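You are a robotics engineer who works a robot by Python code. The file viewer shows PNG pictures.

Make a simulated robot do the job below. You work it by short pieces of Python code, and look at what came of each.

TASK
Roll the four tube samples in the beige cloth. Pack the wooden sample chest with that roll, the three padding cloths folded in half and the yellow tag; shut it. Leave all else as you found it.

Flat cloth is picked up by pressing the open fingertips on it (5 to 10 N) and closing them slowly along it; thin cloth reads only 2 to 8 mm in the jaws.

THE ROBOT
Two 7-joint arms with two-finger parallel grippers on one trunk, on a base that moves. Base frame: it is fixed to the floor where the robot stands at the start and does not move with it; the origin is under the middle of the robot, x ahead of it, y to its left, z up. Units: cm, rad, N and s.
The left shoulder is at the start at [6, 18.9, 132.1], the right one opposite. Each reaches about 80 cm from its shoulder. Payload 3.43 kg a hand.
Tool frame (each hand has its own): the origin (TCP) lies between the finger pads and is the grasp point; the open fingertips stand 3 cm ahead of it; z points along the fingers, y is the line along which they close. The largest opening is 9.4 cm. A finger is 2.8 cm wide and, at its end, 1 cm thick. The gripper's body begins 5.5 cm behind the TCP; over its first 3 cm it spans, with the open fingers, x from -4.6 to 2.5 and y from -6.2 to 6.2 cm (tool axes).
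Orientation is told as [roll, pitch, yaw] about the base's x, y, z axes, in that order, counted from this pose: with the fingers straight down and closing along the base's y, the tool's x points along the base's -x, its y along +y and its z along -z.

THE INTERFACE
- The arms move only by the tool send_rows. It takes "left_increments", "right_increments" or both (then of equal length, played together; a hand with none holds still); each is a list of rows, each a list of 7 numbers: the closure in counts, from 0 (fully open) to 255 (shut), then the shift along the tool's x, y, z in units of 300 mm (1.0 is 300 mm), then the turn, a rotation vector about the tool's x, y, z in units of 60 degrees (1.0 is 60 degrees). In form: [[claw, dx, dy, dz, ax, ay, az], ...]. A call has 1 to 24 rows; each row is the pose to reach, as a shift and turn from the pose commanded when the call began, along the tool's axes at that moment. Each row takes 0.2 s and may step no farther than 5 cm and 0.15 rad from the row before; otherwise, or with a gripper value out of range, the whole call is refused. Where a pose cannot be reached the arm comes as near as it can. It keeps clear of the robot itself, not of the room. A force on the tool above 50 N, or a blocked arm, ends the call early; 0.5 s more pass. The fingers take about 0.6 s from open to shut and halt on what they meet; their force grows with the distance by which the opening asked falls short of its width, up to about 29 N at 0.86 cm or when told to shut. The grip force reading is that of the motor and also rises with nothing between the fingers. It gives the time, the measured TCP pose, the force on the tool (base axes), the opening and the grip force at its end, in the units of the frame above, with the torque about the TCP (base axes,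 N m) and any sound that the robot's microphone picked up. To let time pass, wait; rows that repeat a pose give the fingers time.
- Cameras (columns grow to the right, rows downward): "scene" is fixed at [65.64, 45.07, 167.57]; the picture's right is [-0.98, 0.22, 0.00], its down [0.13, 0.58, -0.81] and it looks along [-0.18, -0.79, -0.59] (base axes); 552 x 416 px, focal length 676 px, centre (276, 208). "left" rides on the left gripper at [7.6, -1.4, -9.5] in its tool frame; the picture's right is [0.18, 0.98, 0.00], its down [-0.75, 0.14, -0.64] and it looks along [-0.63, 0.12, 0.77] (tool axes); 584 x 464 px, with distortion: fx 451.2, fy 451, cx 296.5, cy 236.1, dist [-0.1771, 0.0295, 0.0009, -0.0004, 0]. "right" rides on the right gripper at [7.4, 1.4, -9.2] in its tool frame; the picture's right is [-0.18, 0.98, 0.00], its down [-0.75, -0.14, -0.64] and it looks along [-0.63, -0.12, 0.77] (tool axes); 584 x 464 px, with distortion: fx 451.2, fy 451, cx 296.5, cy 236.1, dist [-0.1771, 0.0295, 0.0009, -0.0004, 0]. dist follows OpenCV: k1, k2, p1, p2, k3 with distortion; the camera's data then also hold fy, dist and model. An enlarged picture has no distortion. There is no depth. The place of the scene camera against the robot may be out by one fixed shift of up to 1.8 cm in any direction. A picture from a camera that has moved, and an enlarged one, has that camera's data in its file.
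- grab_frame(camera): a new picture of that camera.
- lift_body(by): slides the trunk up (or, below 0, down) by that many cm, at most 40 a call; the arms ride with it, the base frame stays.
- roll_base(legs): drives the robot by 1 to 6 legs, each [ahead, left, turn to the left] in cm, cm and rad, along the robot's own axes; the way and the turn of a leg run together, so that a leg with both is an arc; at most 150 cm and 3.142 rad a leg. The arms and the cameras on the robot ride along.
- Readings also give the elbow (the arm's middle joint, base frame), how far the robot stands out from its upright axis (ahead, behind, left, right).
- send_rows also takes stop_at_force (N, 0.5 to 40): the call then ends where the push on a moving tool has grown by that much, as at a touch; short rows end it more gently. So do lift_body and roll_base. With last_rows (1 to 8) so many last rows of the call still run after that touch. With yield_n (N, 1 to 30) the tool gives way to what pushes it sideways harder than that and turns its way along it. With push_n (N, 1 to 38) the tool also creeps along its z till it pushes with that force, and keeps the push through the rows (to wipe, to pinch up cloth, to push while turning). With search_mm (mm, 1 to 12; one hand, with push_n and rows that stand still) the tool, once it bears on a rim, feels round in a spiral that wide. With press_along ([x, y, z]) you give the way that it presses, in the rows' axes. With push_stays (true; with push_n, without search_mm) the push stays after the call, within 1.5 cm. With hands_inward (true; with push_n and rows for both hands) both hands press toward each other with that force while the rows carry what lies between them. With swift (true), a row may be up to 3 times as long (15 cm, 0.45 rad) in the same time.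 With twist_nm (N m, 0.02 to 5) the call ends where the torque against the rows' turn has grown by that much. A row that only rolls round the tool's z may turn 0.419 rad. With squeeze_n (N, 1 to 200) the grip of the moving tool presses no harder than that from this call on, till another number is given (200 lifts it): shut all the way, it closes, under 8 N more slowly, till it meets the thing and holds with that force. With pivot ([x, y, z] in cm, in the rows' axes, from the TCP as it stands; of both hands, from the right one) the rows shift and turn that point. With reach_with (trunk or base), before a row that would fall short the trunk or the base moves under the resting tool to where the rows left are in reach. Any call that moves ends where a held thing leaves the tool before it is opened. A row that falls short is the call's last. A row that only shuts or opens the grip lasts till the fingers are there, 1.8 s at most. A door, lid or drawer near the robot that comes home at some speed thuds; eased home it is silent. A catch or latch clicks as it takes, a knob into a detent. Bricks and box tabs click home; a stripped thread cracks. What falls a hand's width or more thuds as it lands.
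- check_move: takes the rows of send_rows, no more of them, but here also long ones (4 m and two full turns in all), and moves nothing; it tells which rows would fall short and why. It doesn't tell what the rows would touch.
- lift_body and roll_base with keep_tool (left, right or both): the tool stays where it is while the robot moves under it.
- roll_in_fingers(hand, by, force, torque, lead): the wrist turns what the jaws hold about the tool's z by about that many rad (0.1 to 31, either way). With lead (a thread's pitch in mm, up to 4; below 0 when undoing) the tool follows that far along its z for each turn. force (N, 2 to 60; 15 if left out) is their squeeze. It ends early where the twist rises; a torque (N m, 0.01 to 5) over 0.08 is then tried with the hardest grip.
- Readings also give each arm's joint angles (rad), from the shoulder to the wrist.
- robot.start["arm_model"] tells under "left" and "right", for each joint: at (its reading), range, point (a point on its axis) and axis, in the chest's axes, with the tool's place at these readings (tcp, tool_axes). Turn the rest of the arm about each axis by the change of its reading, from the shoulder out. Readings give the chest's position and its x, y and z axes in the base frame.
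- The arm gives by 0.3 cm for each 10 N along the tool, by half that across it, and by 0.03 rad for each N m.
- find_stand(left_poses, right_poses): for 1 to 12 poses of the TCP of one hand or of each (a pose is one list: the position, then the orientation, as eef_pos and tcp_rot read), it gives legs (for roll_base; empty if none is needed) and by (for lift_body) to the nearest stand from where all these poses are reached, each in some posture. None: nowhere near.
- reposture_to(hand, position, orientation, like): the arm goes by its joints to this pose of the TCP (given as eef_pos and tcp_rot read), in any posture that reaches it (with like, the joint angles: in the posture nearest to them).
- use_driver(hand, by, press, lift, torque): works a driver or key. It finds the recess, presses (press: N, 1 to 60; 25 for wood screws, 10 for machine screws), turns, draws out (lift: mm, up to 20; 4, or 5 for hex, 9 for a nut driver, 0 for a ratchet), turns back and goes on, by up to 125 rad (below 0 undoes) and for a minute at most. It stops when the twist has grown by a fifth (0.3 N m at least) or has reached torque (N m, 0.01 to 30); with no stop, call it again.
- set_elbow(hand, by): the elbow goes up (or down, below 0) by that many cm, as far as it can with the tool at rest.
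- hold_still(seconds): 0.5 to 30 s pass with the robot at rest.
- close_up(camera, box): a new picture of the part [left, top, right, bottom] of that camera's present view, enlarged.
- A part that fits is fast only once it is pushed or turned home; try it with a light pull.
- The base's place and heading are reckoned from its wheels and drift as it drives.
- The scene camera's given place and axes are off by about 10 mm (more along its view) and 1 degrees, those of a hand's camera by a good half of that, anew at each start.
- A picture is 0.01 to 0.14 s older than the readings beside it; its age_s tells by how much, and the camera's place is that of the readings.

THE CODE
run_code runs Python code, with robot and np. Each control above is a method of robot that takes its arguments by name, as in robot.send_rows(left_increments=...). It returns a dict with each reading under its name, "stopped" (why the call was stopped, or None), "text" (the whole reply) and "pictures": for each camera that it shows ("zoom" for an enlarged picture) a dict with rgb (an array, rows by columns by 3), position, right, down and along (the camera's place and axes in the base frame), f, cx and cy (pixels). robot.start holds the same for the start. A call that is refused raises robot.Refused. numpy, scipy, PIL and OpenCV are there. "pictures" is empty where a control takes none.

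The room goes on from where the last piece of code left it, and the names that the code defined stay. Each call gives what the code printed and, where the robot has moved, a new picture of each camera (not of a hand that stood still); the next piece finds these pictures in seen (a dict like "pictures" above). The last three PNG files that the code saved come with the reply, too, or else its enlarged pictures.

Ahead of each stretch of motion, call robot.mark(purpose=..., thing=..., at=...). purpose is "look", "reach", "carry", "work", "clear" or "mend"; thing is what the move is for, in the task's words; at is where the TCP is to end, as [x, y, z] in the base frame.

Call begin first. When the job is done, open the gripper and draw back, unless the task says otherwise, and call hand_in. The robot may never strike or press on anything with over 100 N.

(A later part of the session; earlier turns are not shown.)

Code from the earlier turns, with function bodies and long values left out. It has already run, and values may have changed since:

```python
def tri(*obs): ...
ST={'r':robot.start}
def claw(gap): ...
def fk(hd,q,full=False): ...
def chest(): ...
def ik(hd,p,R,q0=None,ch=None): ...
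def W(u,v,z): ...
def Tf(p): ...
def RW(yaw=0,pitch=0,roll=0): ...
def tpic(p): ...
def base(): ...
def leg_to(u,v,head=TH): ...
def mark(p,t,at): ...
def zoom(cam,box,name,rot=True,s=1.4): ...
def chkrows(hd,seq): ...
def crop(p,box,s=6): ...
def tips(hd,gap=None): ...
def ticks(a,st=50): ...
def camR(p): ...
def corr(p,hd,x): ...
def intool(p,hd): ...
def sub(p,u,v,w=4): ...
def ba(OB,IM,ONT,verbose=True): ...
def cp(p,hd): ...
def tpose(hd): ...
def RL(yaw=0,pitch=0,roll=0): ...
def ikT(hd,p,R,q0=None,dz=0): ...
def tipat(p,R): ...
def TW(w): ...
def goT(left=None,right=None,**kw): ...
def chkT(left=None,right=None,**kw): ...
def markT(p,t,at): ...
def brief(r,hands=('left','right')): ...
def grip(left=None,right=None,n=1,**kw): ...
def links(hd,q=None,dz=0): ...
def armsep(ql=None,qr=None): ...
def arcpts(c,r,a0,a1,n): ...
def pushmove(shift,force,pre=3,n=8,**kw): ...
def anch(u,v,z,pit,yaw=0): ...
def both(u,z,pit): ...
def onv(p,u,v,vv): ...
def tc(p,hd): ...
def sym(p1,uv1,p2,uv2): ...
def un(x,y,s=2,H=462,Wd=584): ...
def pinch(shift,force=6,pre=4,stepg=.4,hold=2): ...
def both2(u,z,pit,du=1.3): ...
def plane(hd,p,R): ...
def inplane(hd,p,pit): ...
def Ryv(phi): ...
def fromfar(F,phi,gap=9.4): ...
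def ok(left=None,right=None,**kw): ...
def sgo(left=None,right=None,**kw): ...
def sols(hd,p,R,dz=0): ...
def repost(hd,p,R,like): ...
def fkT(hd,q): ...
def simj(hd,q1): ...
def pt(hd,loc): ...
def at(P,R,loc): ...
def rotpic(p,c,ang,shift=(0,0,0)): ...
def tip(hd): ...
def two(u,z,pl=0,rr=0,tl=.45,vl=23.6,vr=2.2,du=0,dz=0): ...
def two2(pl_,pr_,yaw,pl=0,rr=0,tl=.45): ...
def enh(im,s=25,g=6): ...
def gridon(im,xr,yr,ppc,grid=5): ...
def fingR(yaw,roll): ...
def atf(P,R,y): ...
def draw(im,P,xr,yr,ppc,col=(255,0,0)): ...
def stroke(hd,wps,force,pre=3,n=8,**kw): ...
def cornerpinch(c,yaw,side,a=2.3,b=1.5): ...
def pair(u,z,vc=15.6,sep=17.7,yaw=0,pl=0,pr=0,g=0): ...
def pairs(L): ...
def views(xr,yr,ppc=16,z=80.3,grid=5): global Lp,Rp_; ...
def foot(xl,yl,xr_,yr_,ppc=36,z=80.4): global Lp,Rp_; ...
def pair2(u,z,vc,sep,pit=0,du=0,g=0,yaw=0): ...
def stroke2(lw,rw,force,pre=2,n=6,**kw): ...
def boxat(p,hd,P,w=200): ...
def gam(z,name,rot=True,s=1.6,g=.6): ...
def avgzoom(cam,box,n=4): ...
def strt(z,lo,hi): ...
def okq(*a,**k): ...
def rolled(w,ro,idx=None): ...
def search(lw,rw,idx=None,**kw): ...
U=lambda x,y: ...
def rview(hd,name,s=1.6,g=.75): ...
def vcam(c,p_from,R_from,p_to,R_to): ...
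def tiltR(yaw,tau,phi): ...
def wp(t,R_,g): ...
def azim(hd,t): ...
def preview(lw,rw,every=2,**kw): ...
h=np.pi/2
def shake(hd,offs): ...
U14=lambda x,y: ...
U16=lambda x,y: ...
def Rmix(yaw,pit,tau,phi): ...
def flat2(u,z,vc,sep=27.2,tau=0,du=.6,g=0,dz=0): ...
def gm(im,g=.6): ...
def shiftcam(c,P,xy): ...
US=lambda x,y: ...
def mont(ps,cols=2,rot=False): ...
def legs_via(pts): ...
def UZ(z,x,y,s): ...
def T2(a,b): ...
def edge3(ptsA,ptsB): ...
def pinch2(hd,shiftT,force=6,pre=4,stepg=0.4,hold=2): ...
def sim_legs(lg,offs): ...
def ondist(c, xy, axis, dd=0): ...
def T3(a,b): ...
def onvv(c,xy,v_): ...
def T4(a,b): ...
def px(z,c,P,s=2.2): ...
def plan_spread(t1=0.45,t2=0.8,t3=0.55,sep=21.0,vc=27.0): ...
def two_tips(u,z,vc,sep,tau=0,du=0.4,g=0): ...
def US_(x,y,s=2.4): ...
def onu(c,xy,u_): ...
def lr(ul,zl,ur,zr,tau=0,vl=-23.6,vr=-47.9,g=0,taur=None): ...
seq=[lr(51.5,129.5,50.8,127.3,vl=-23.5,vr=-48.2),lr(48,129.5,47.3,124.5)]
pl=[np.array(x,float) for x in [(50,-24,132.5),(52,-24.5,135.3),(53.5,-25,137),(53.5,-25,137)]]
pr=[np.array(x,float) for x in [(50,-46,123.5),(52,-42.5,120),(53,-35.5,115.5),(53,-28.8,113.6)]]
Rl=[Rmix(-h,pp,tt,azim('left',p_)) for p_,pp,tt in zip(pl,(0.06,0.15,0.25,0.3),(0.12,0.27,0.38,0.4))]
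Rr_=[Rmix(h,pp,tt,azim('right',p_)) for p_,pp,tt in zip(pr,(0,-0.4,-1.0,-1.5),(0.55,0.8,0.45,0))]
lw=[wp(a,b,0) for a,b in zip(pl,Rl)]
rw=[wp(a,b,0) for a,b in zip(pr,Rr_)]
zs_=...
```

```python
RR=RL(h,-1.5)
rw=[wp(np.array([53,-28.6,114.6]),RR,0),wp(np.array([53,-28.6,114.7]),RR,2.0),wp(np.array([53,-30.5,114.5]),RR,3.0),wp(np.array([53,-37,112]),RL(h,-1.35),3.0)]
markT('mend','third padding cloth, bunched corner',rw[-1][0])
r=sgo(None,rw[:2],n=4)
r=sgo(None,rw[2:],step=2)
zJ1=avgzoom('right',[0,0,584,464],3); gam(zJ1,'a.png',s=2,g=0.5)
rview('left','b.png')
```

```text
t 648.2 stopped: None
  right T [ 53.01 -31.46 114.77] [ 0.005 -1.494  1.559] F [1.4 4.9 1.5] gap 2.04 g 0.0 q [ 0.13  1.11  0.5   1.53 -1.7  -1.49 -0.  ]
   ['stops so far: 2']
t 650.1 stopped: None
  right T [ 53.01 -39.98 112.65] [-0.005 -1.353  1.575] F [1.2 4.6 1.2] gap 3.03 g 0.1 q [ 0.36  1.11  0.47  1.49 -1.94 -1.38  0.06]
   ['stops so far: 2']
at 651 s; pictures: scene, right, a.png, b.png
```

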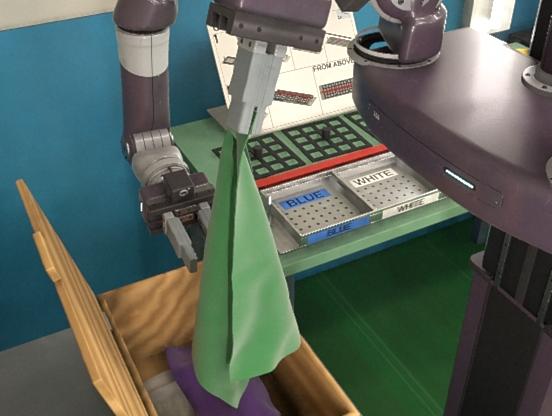

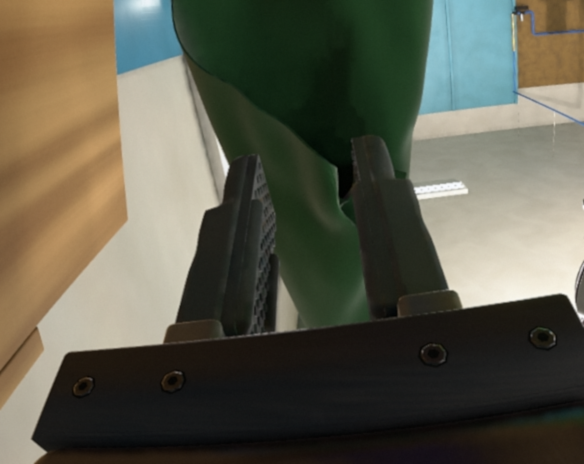

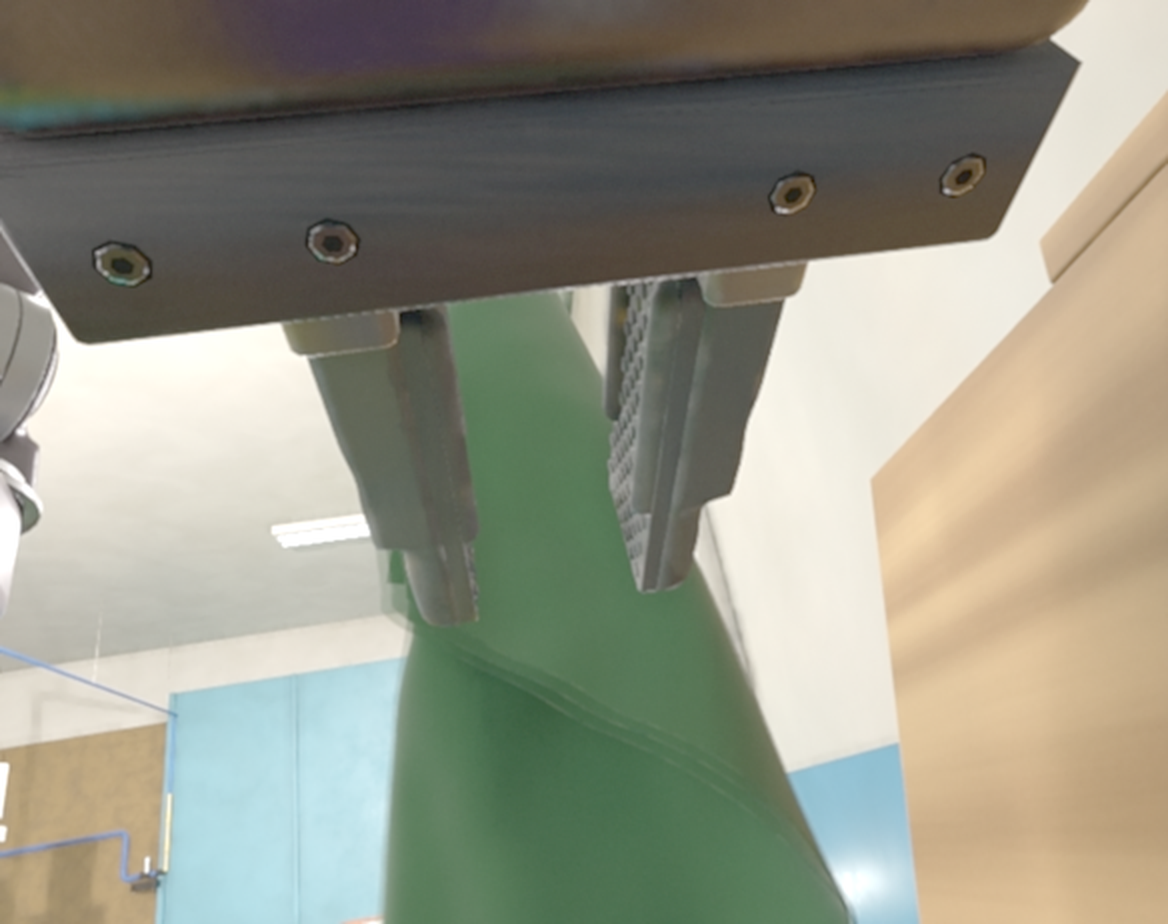

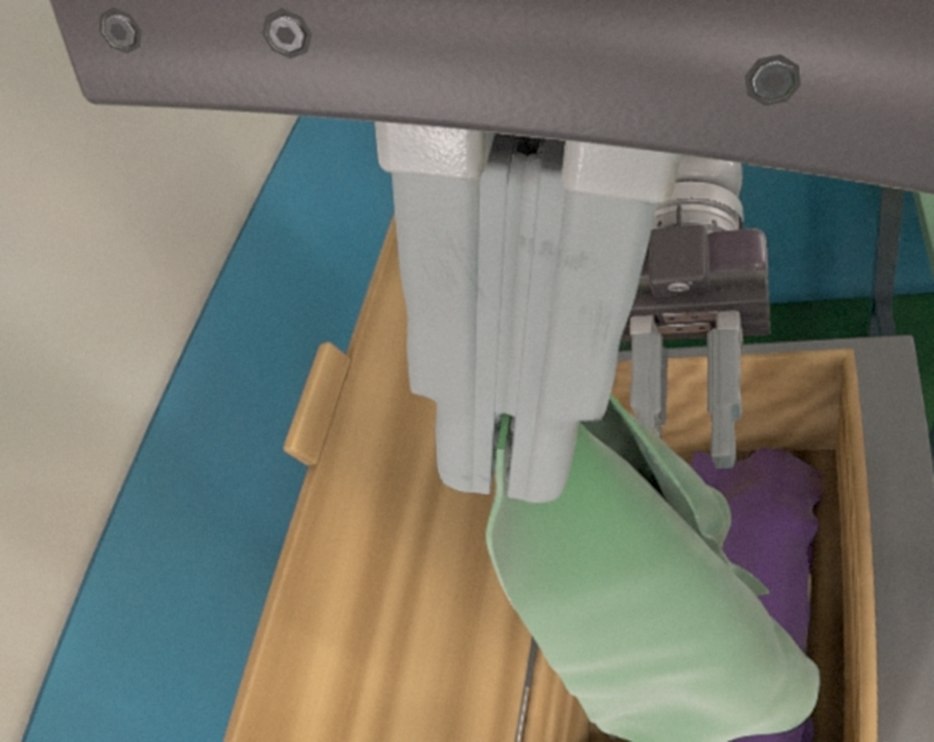

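```python
for i in range(6): robot.grab_frame(camera='right')
zJ1=avgzoom('right',[230,20,470,300],2); gam(zJ1,'a.png',s=2,g=0.55)
zJ2=avgzoom('left',[60,0,260,230],2); gam(zJ2,'b.png',s=2,g=0.8)
zJ3=avgzoom('scene',[160,220,330,416],2); gam(zJ3,'c.png',rot=False,s=2,g=0.8)
```

```text
at 655 s; pictures: a.png, b.png, c.png
```

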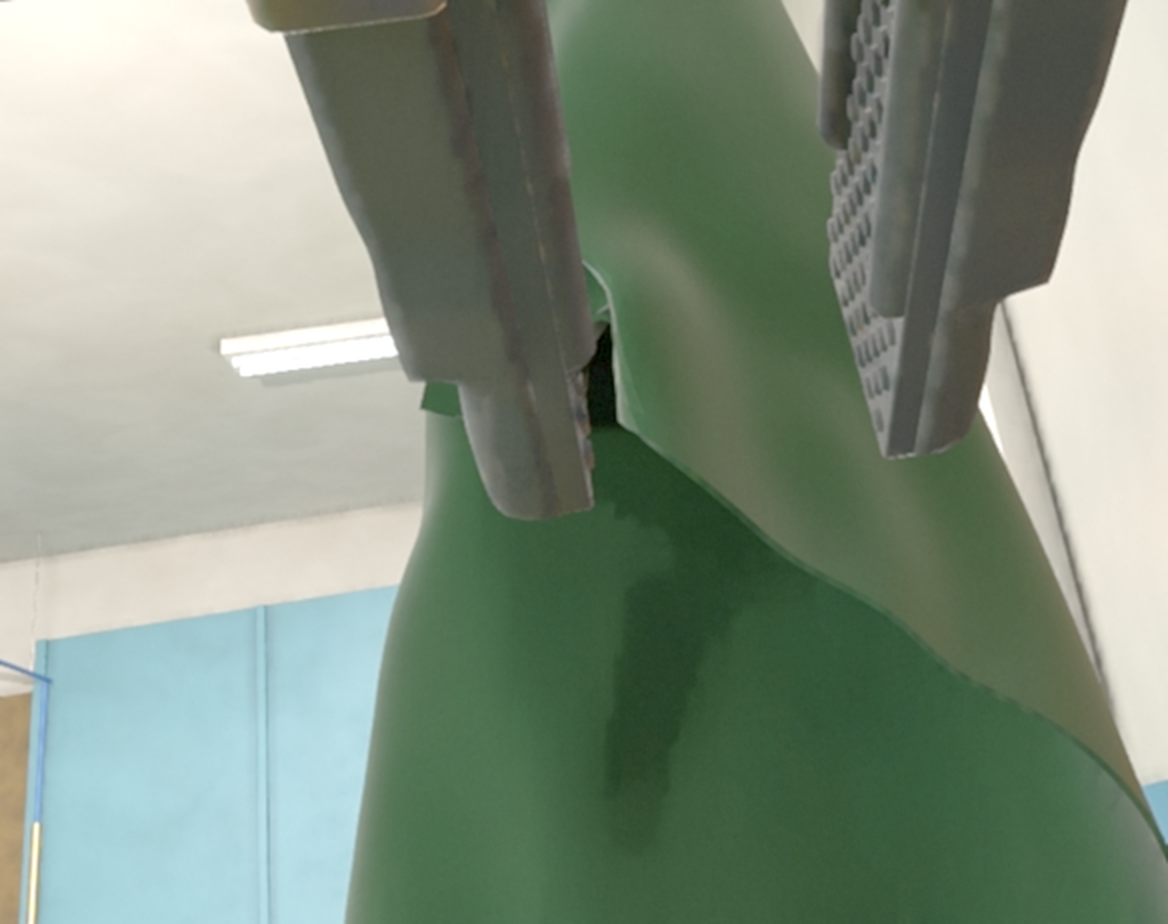

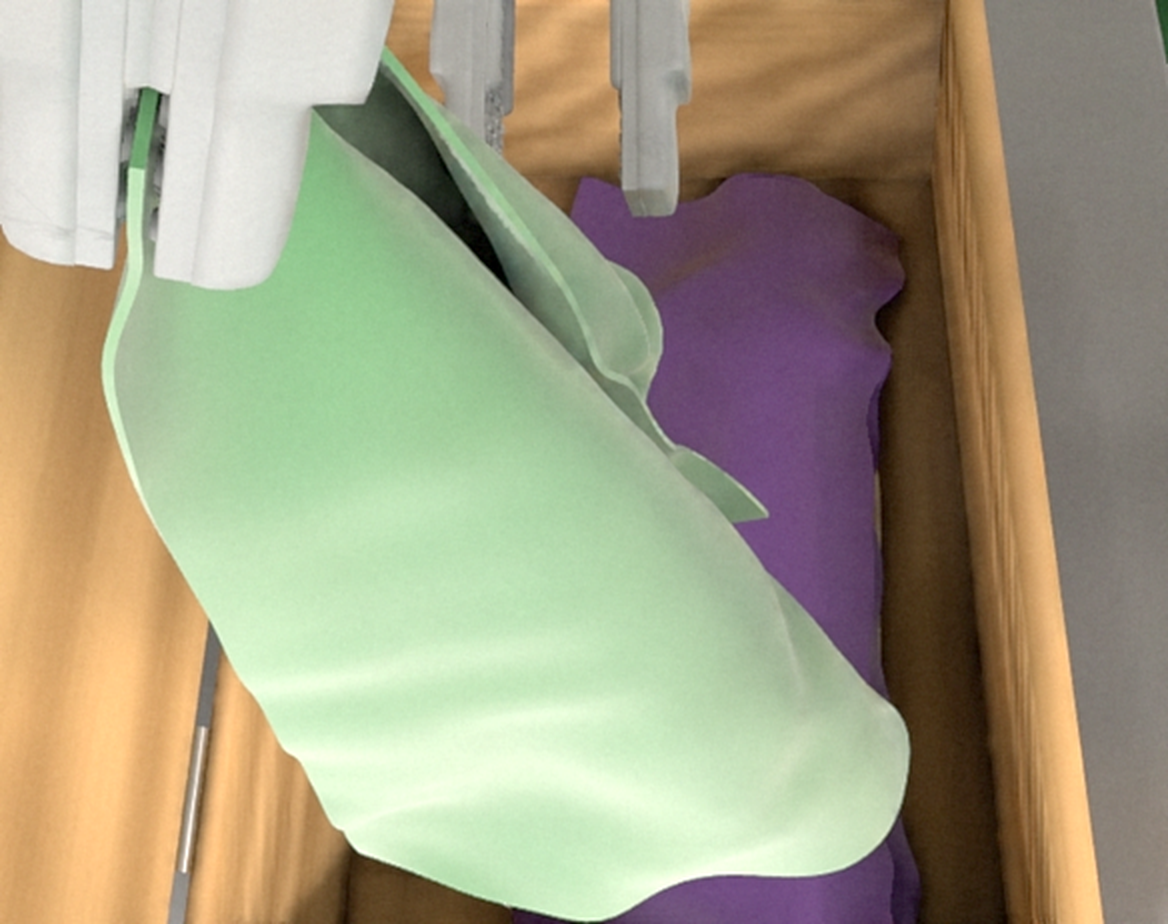

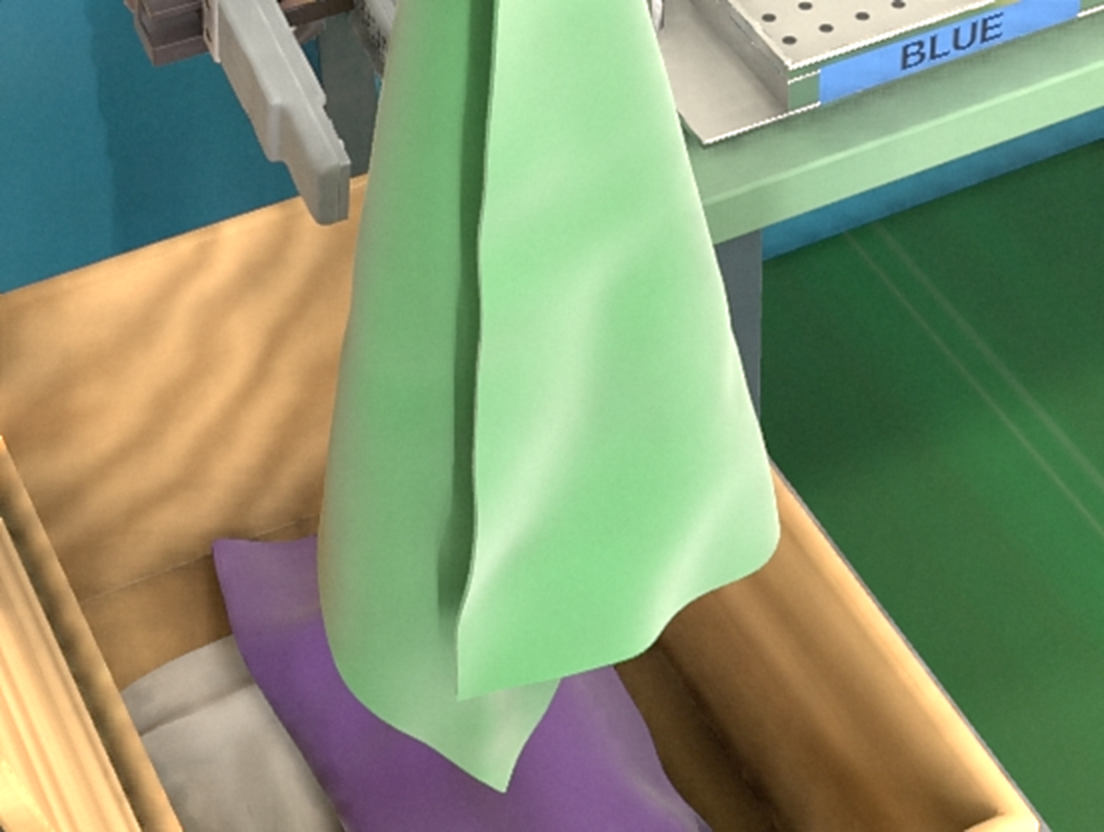

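```python
zJ1=avgzoom('right',[230,20,470,300],2); gam(zJ1,'a.png',s=2,g=0.5)
zJ2=avgzoom('left',[70,50,190,160],3); gam(zJ2,'b.png',s=2,g=1.0)
cJ1=cp(zJ1,'right'); cJ2=cp(zJ2,'left'); print(cJ1['position'],cJ2['position'])
```

```text
[ 51.827 -52.03  106.522] [ 48.375 -18.45  149.149]
at 655 s; pictures: a.png, b.png
```

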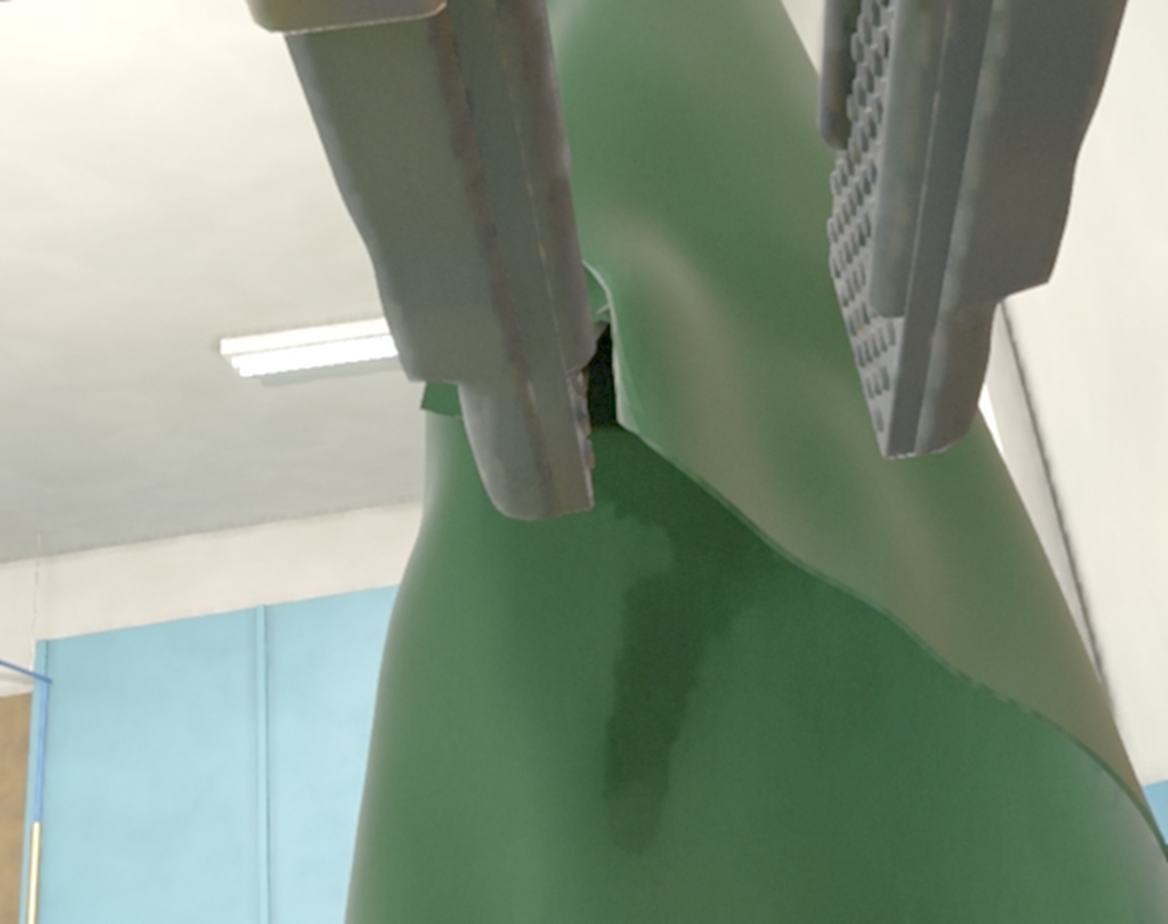

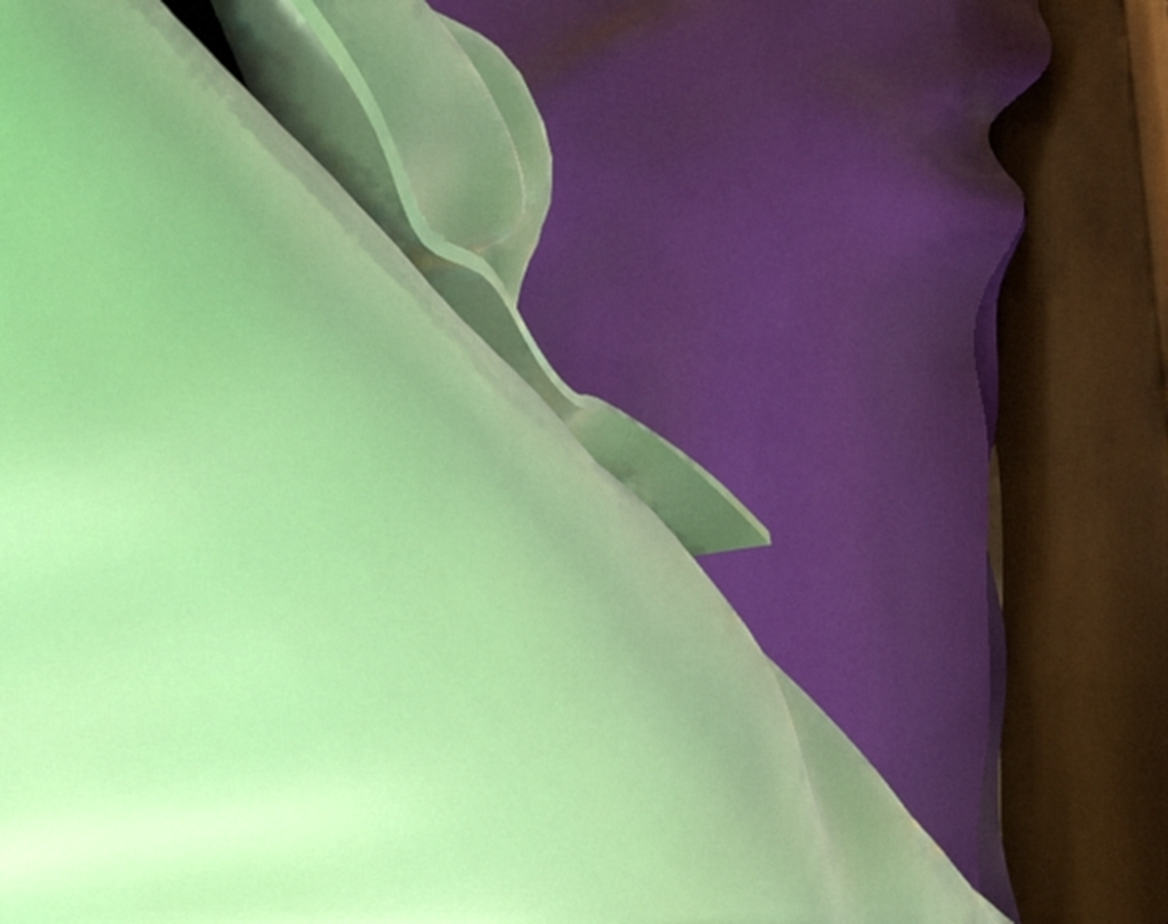

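```python
def T5(a,b): return tri((cJ1,*UZ(zJ1,*a,2)),(cJ2,*UZ(zJ2,*b,2)))
print('H',T5((421,407),(770,543)))
for a in [(618,425),(610,300),(590,268),(700,485),(780,550)]:
    for b in [(552,170),(520,70),(525,210),(517,305),(580,397)]:
        o=T5(a,b)
        if max(o[1])<0.45: print(a,b,np.round(o[0],1),o[1])
print(tip('left'),tip('right'))
for loc in [(1.4,-1.7,3),(1.4,1.7,3)]:
    P=pt('right',loc); print(np.round(P,1),px(zJ1,cJ1,P,2))
zJ2w=avgzoom('left',[60,0,260,230],1); cw=cp(zJ2w,'left')
for loc in [(-1.4,-1.7,3),(-1.4,1.7,3)]:
    P=pt('right',loc); print(np.round(P,1),px(zJ2w,cw,P,2))
```

```text
H (array([ 48.759, -28.522, 115.637]), [0.39, 0.39])
(618, 425) (552, 170) [ 51.5 -33.  113.2] [0.26, 0.26]
(618, 425) (520, 70) [ 51.7 -34.3 112.7] [0.08, 0.08]
(618, 425) (525, 210) [ 51.6 -32.4 113.4] [0.13, 0.13]
(618, 425) (517, 305) [ 51.6 -31.2 113.8] [0.11, 0.11]
(618, 425) (580, 397) [ 51.3 -30.2 114.1] [0.43, 0.43]
(610, 300) (552, 170) [ 51.5 -32.1 115.5] [0.42, 0.42]
(610, 300) (520, 70) [ 51.6 -33.3 115. ] [0.24, 0.24]
(610, 300) (525, 210) [ 51.6 -31.5 115.8] [0.31, 0.31]
(610, 300) (517, 305) [ 51.6 -30.3 116.3] [0.3, 0.3]
(590, 268) (552, 170) [ 51.3 -31.7 116.3] [0.33, 0.33]
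(590, 268) (520, 70) [ 51.5 -33.  115.7] [0.16, 0.16]
(590, 268) (525, 210) [ 51.4 -31.2 116.6] [0.22, 0.22]
(590, 268) (517, 305) [ 51.4 -30.  117.1] [0.2, 0.2]
[ 53.528 -25.06  137.02 ] [ 53.013 -37.047 112.002]
[ 54.7 -37.4 110.6] (900, 472)
[ 51.3 -37.3 110.6] (589, 525)
[ 54.7 -36.7 113.4] (508, 176)
[ 51.3 -36.7 113.4] (658, 178)
at 655 s; pictures: 1044_zoom.png
```

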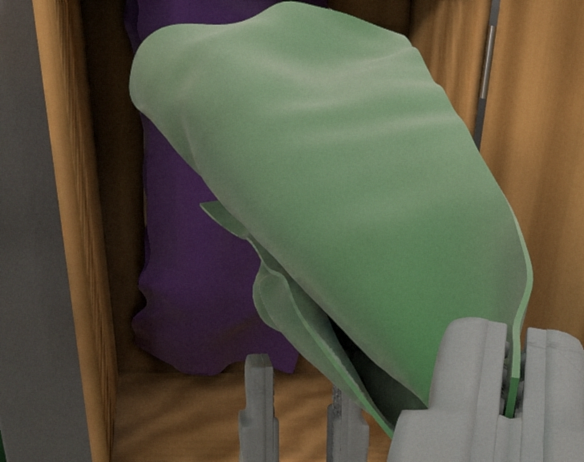

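```python
tl=np.array([53.0,-27,132.]); az=azim('left',tl)
lw=[wp(np.array([53.3,-26,134.5]),Rmix(-0.9,0.2,0.33,az),0),wp(tl,Rmix(-0.25,0.1,0.25,az),0)]
rw=[wp(np.array([54,-40,111.5]),RL(h,-1.4),2.6),wp(np.array([55,-40.5,111]),RL(h,-1.4),2.4)]
preview(lw,rw,ang=0.1,every=4)
if okq(lw,rw,ang=0.1):
    markT('mend','third padding cloth, bunched corner',rw[-1][0])
    r=sgo(lw,rw,ang=0.1)
    for i in range(8): robot.grab_frame(camera='right')
    zJ4=avgzoom('right',[150,0,470,300],1); gam(zJ4,'a.png',s=2,g=0.55)
    rview('left','b.png')
```

```text
0 d 27.6 sep 29.5 [-0.62  0.19 -0.11  2.1  -0.44  0.8  -0.58] [ 0.36  1.12  0.46  1.48 -1.94 -1.38  0.07]
4 d 26.9 sep 30.2 [-0.55  0.24 -0.1   2.06 -0.25  0.81 -0.41] [ 0.39  1.15  0.44  1.44 -1.98 -1.41  0.09]
8 d 26.1 sep 29.7 [-0.49  0.27 -0.09  2.05 -0.09  0.78 -0.2 ] [ 0.41  1.19  0.42  1.4  -2.   -1.44  0.12]
12 d 25.3 sep 29.1 [-0.47  0.28 -0.07  2.07  0.01  0.72  0.1 ] [ 0.43  1.23  0.4   1.35 -2.02 -1.47  0.15]
14 d 25.0 sep 28.9 [-0.46  0.28 -0.07  2.07  0.04  0.7   0.18] [ 0.43  1.25  0.39  1.33 -2.02 -1.47  0.16]
ok True
t 659.0 stopped: None
  left T [ 52.59 -26.69 134.99] [-0.063 -0.143 -0.242] F [-0.3  0.6  0.2] gap 0.2 g 29.0 q [-0.46  0.26 -0.04  2.06  0.05  0.7   0.18]
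  right T [ 55.   -43.54 111.58] [-0.017 -1.395  1.589] F [1.2 4.8 1.3] gap 2.45 g 0.0 q [ 0.43  1.23  0.4   1.34 -2.02 -1.47  0.15]
   ['stops so far: 2']
at 661 s; pictures: scene, right, left, a.png, b.png
```

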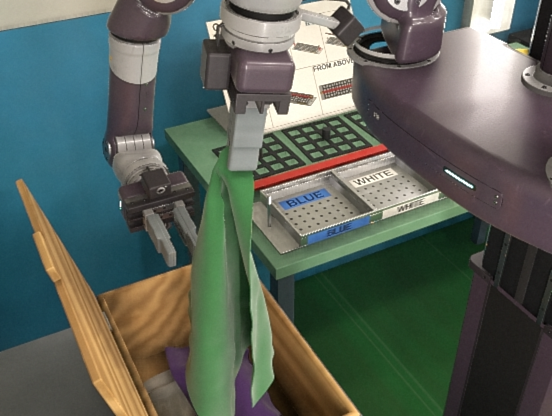

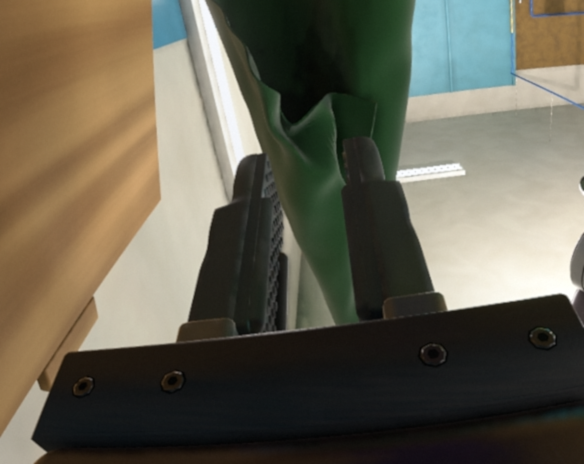

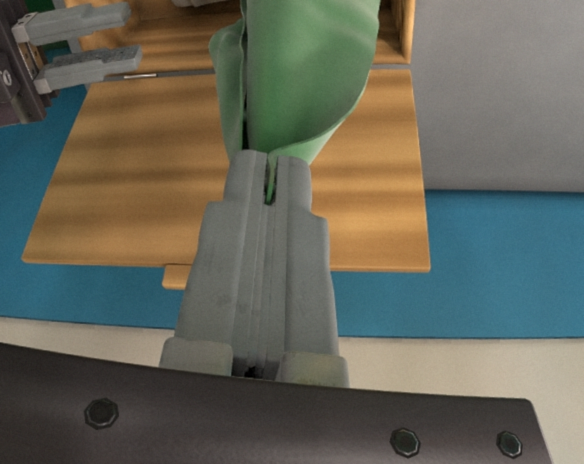

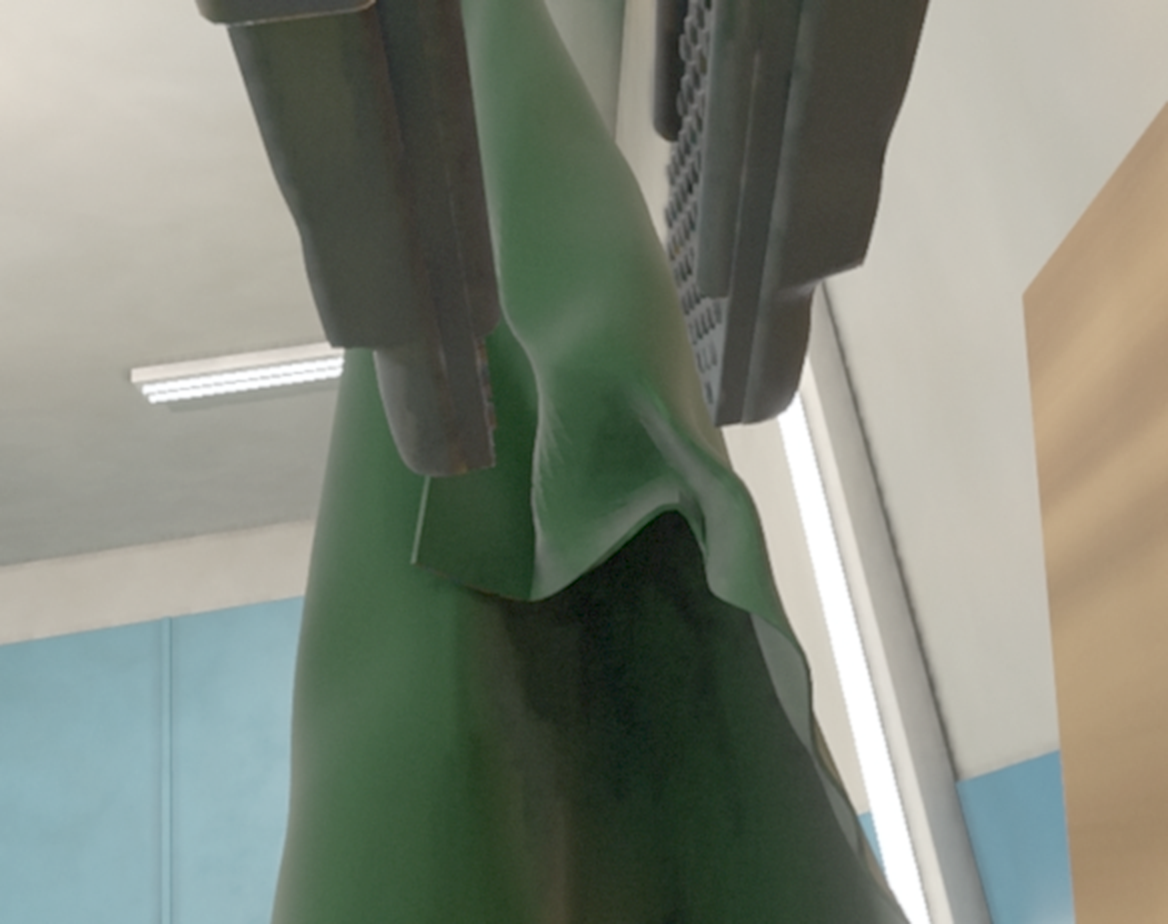

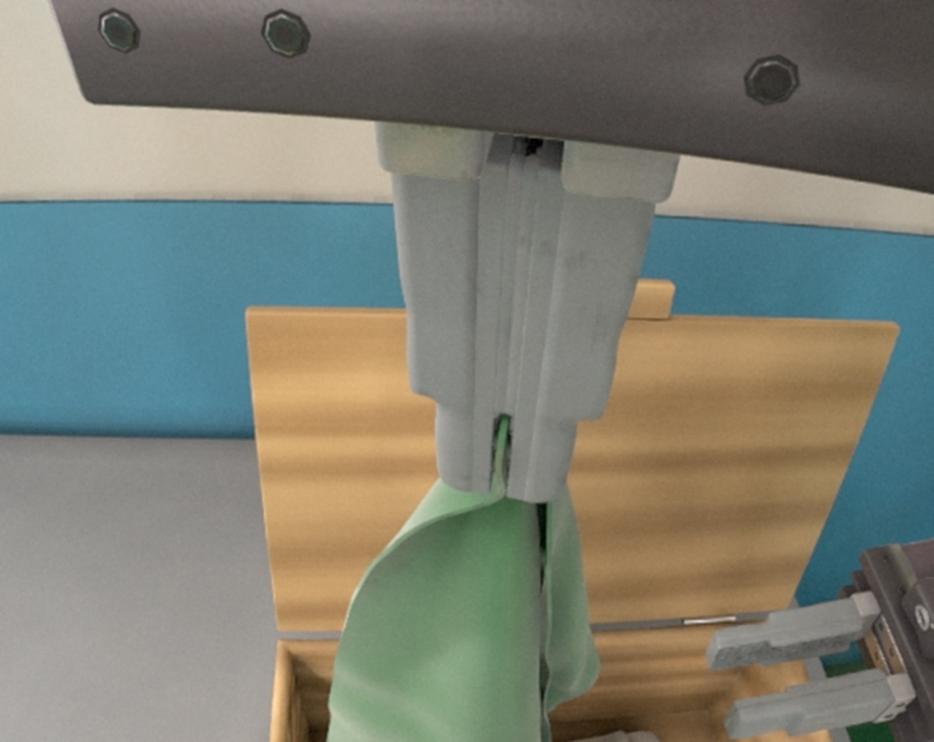

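```python
zJ4=avgzoom('right',[230,30,410,190],3); gam(zJ4,'a.png',s=2,g=0.6)
zJ5=avgzoom('left',[170,0,300,110],3); gam(zJ5,'b.png',s=2,g=1.0)
cJ4=cp(zJ4,'right'); cJ5=cp(zJ5,'left'); print(cJ4['position'],cJ5['position'])
```

```text
[ 53.809 -55.301 104.935] [ 43.471 -24.339 142.88 ]
at 661 s; pictures: a.png, b.png
```

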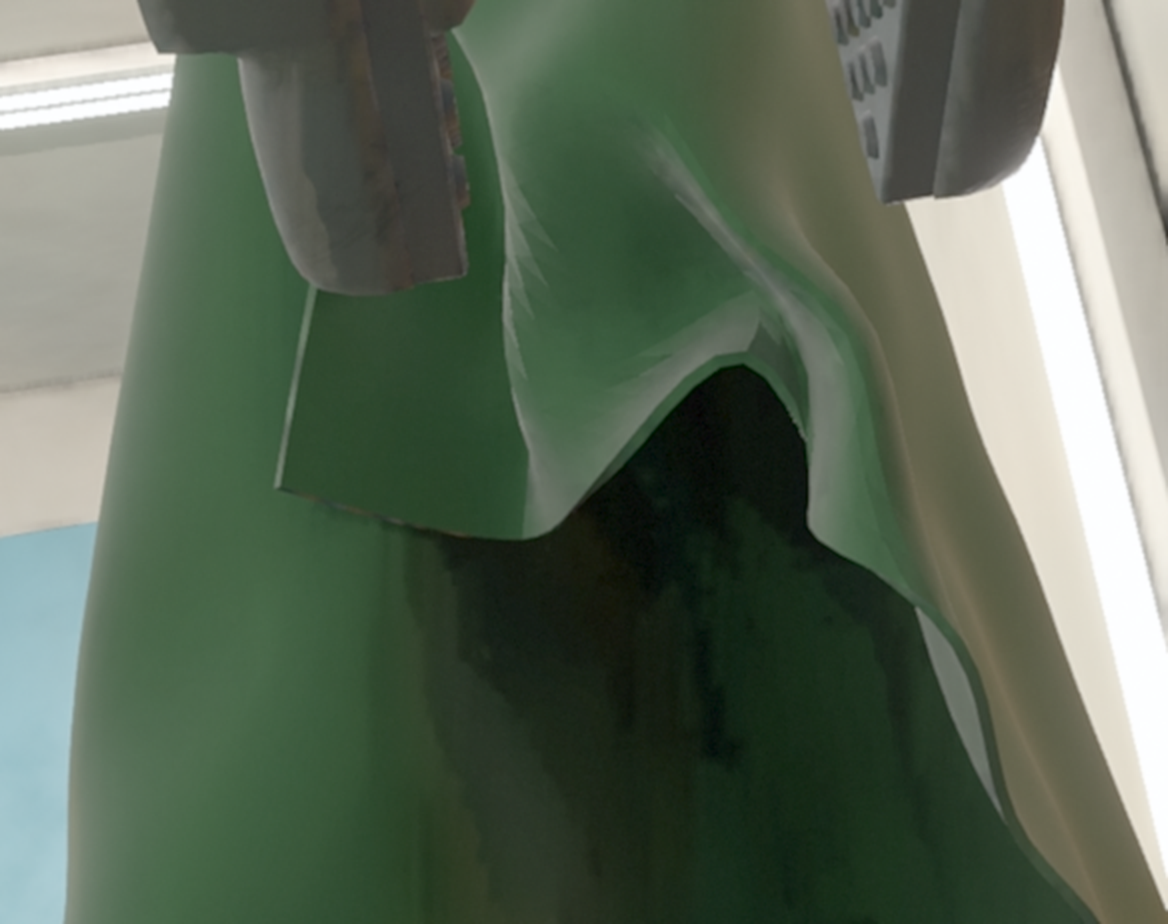

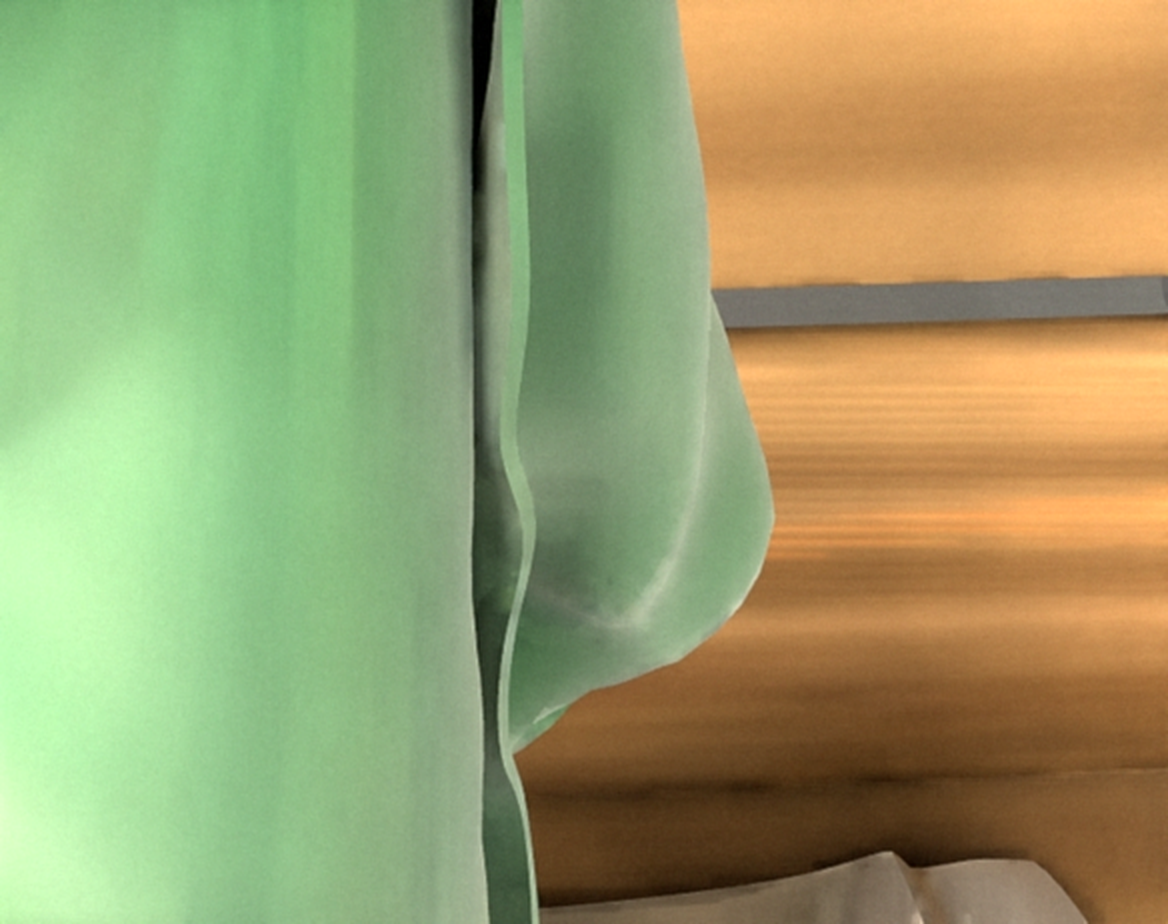

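```python
def T6(a,b): return tri((cJ4,*UZ(zJ4,*a,2)),(cJ5,*UZ(zJ5,*b,2)))
def edge6(ptsA,ptsB):
    B_=np.array(ptsB,float); t=np.linspace(0,len(B_)-1,150); Bi=np.stack([np.interp(t,np.arange(len(B_)),B_[:,k]) for k in (0,1)],1)
    for a in ptsA:
        best=min(((T6(a,b),b) for b in Bi),key=lambda o:max(o[0][1]))
        print(a,np.round(best[0][0],1),best[0][1],np.round(best[1]))
edge6([(278,487),(313,290)],[(527,540),(503,700),(507,760),(525,830),(535,920),(545,1100)])
edge6([(535,538),(640,450),(740,365),(812,535),(915,605)],[(510,800),(513,750),(590,690),(680,660),(745,605),(773,520),(750,400),(715,300)])
zJ6=avgzoom('scene',[170,230,320,416],3); gam(zJ6,'a.png',rot=False,s=2,g=0.8)
print(tip('left'))
```

```text
(278, 487) [ 51.7 -31.5 111.3] [0.27, 0.27] [ 545. 1100.]
(313, 290) [ 51.9 -31.1 113.2] [0.0, 0.0] [ 541. 1034.]
(535, 538) [ 54.2 -31.7 110.4] [0.44, 0.44] [510. 800.]
(640, 450) [ 54.9 -31.7 110.9] [0.0, 0.0] [513. 755.]
(740, 365) [ 55.8 -33.7 111. ] [0.0, 0.0] [702. 642.]
(812, 535) [ 56.2 -33.6 109.4] [0.0, 0.0] [655. 668.]
(915, 605) [ 56.8 -34.5 108.6] [0.0, 0.0] [708. 636.]
[ 52.959 -26.976 132.027]
at 661 s; pictures: a.png
```

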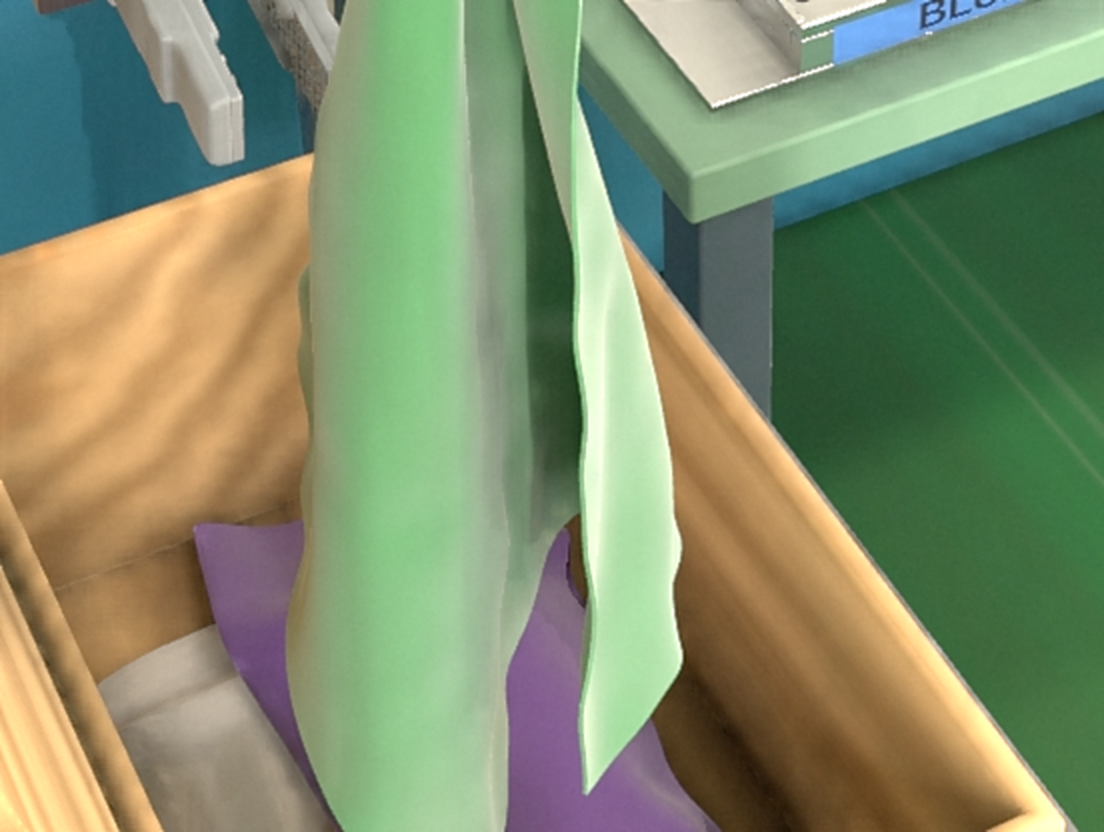

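```python
tl=np.array([51.0,-28,132.]); az=azim('left',tl)
lw=[wp(np.array([52,-27.5,132]),Rmix(0.5,0.1,0.18,az),0),wp(tl,Rmix(1.2,0.1,0.1,az),0)]
p0_,R0__=tpose('right')
preview(lw,[(p0_,R0__,2.4)],ang=0.1,every=4)
if okq(lw,None,ang=0.1):
    markT('mend','third padding cloth, bunched corner',lw[-1][0])
    r=sgo(lw,None,ang=0.1)
    for i in range(10): robot.grab_frame(camera='right')
    zJ7=avgzoom('right',[190,0,430,240],1); gam(zJ7,'a.png',s=2,g=0.55)
    rview('left','b.png')
```

```text
0 d 25.1 sep 28.9 [-0.46  0.27 -0.04  2.06  0.05  0.7   0.22] [ 0.43  1.24  0.39  1.33 -2.02 -1.47  0.16]
4 d 25.0 sep 28.8 [-0.45  0.27 -0.04  2.06  0.1   0.73  0.54] [ 0.43  1.24  0.39  1.33 -2.02 -1.47  0.16]
8 d 24.9 sep 28.8 [-0.44  0.27 -0.04  2.06  0.14  0.74  0.87] [ 0.43  1.24  0.39  1.33 -2.02 -1.47  0.16]
12 d 24.8 sep 28.7 [-0.45  0.27 -0.05  2.07  0.15  0.74  1.25] [ 0.43  1.24  0.39  1.33 -2.02 -1.47  0.16]
16 d 24.8 sep 28.6 [-0.46  0.26 -0.05  2.08  0.16  0.74  1.54] [ 0.43  1.24  0.39  1.33 -2.02 -1.47  0.16]
ok True
t 664.8 stopped: None
  left T [ 50.72 -27.49 134.98] [-0.098  0.108  1.184] F [-0.2  0.3  0.2] gap 0.2 g 29.1 q [-0.46  0.24 -0.02  2.06  0.15  0.75  1.54]
   ['stops so far: 2']
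at 667 s; pictures: scene, left, a.png, b.png
```

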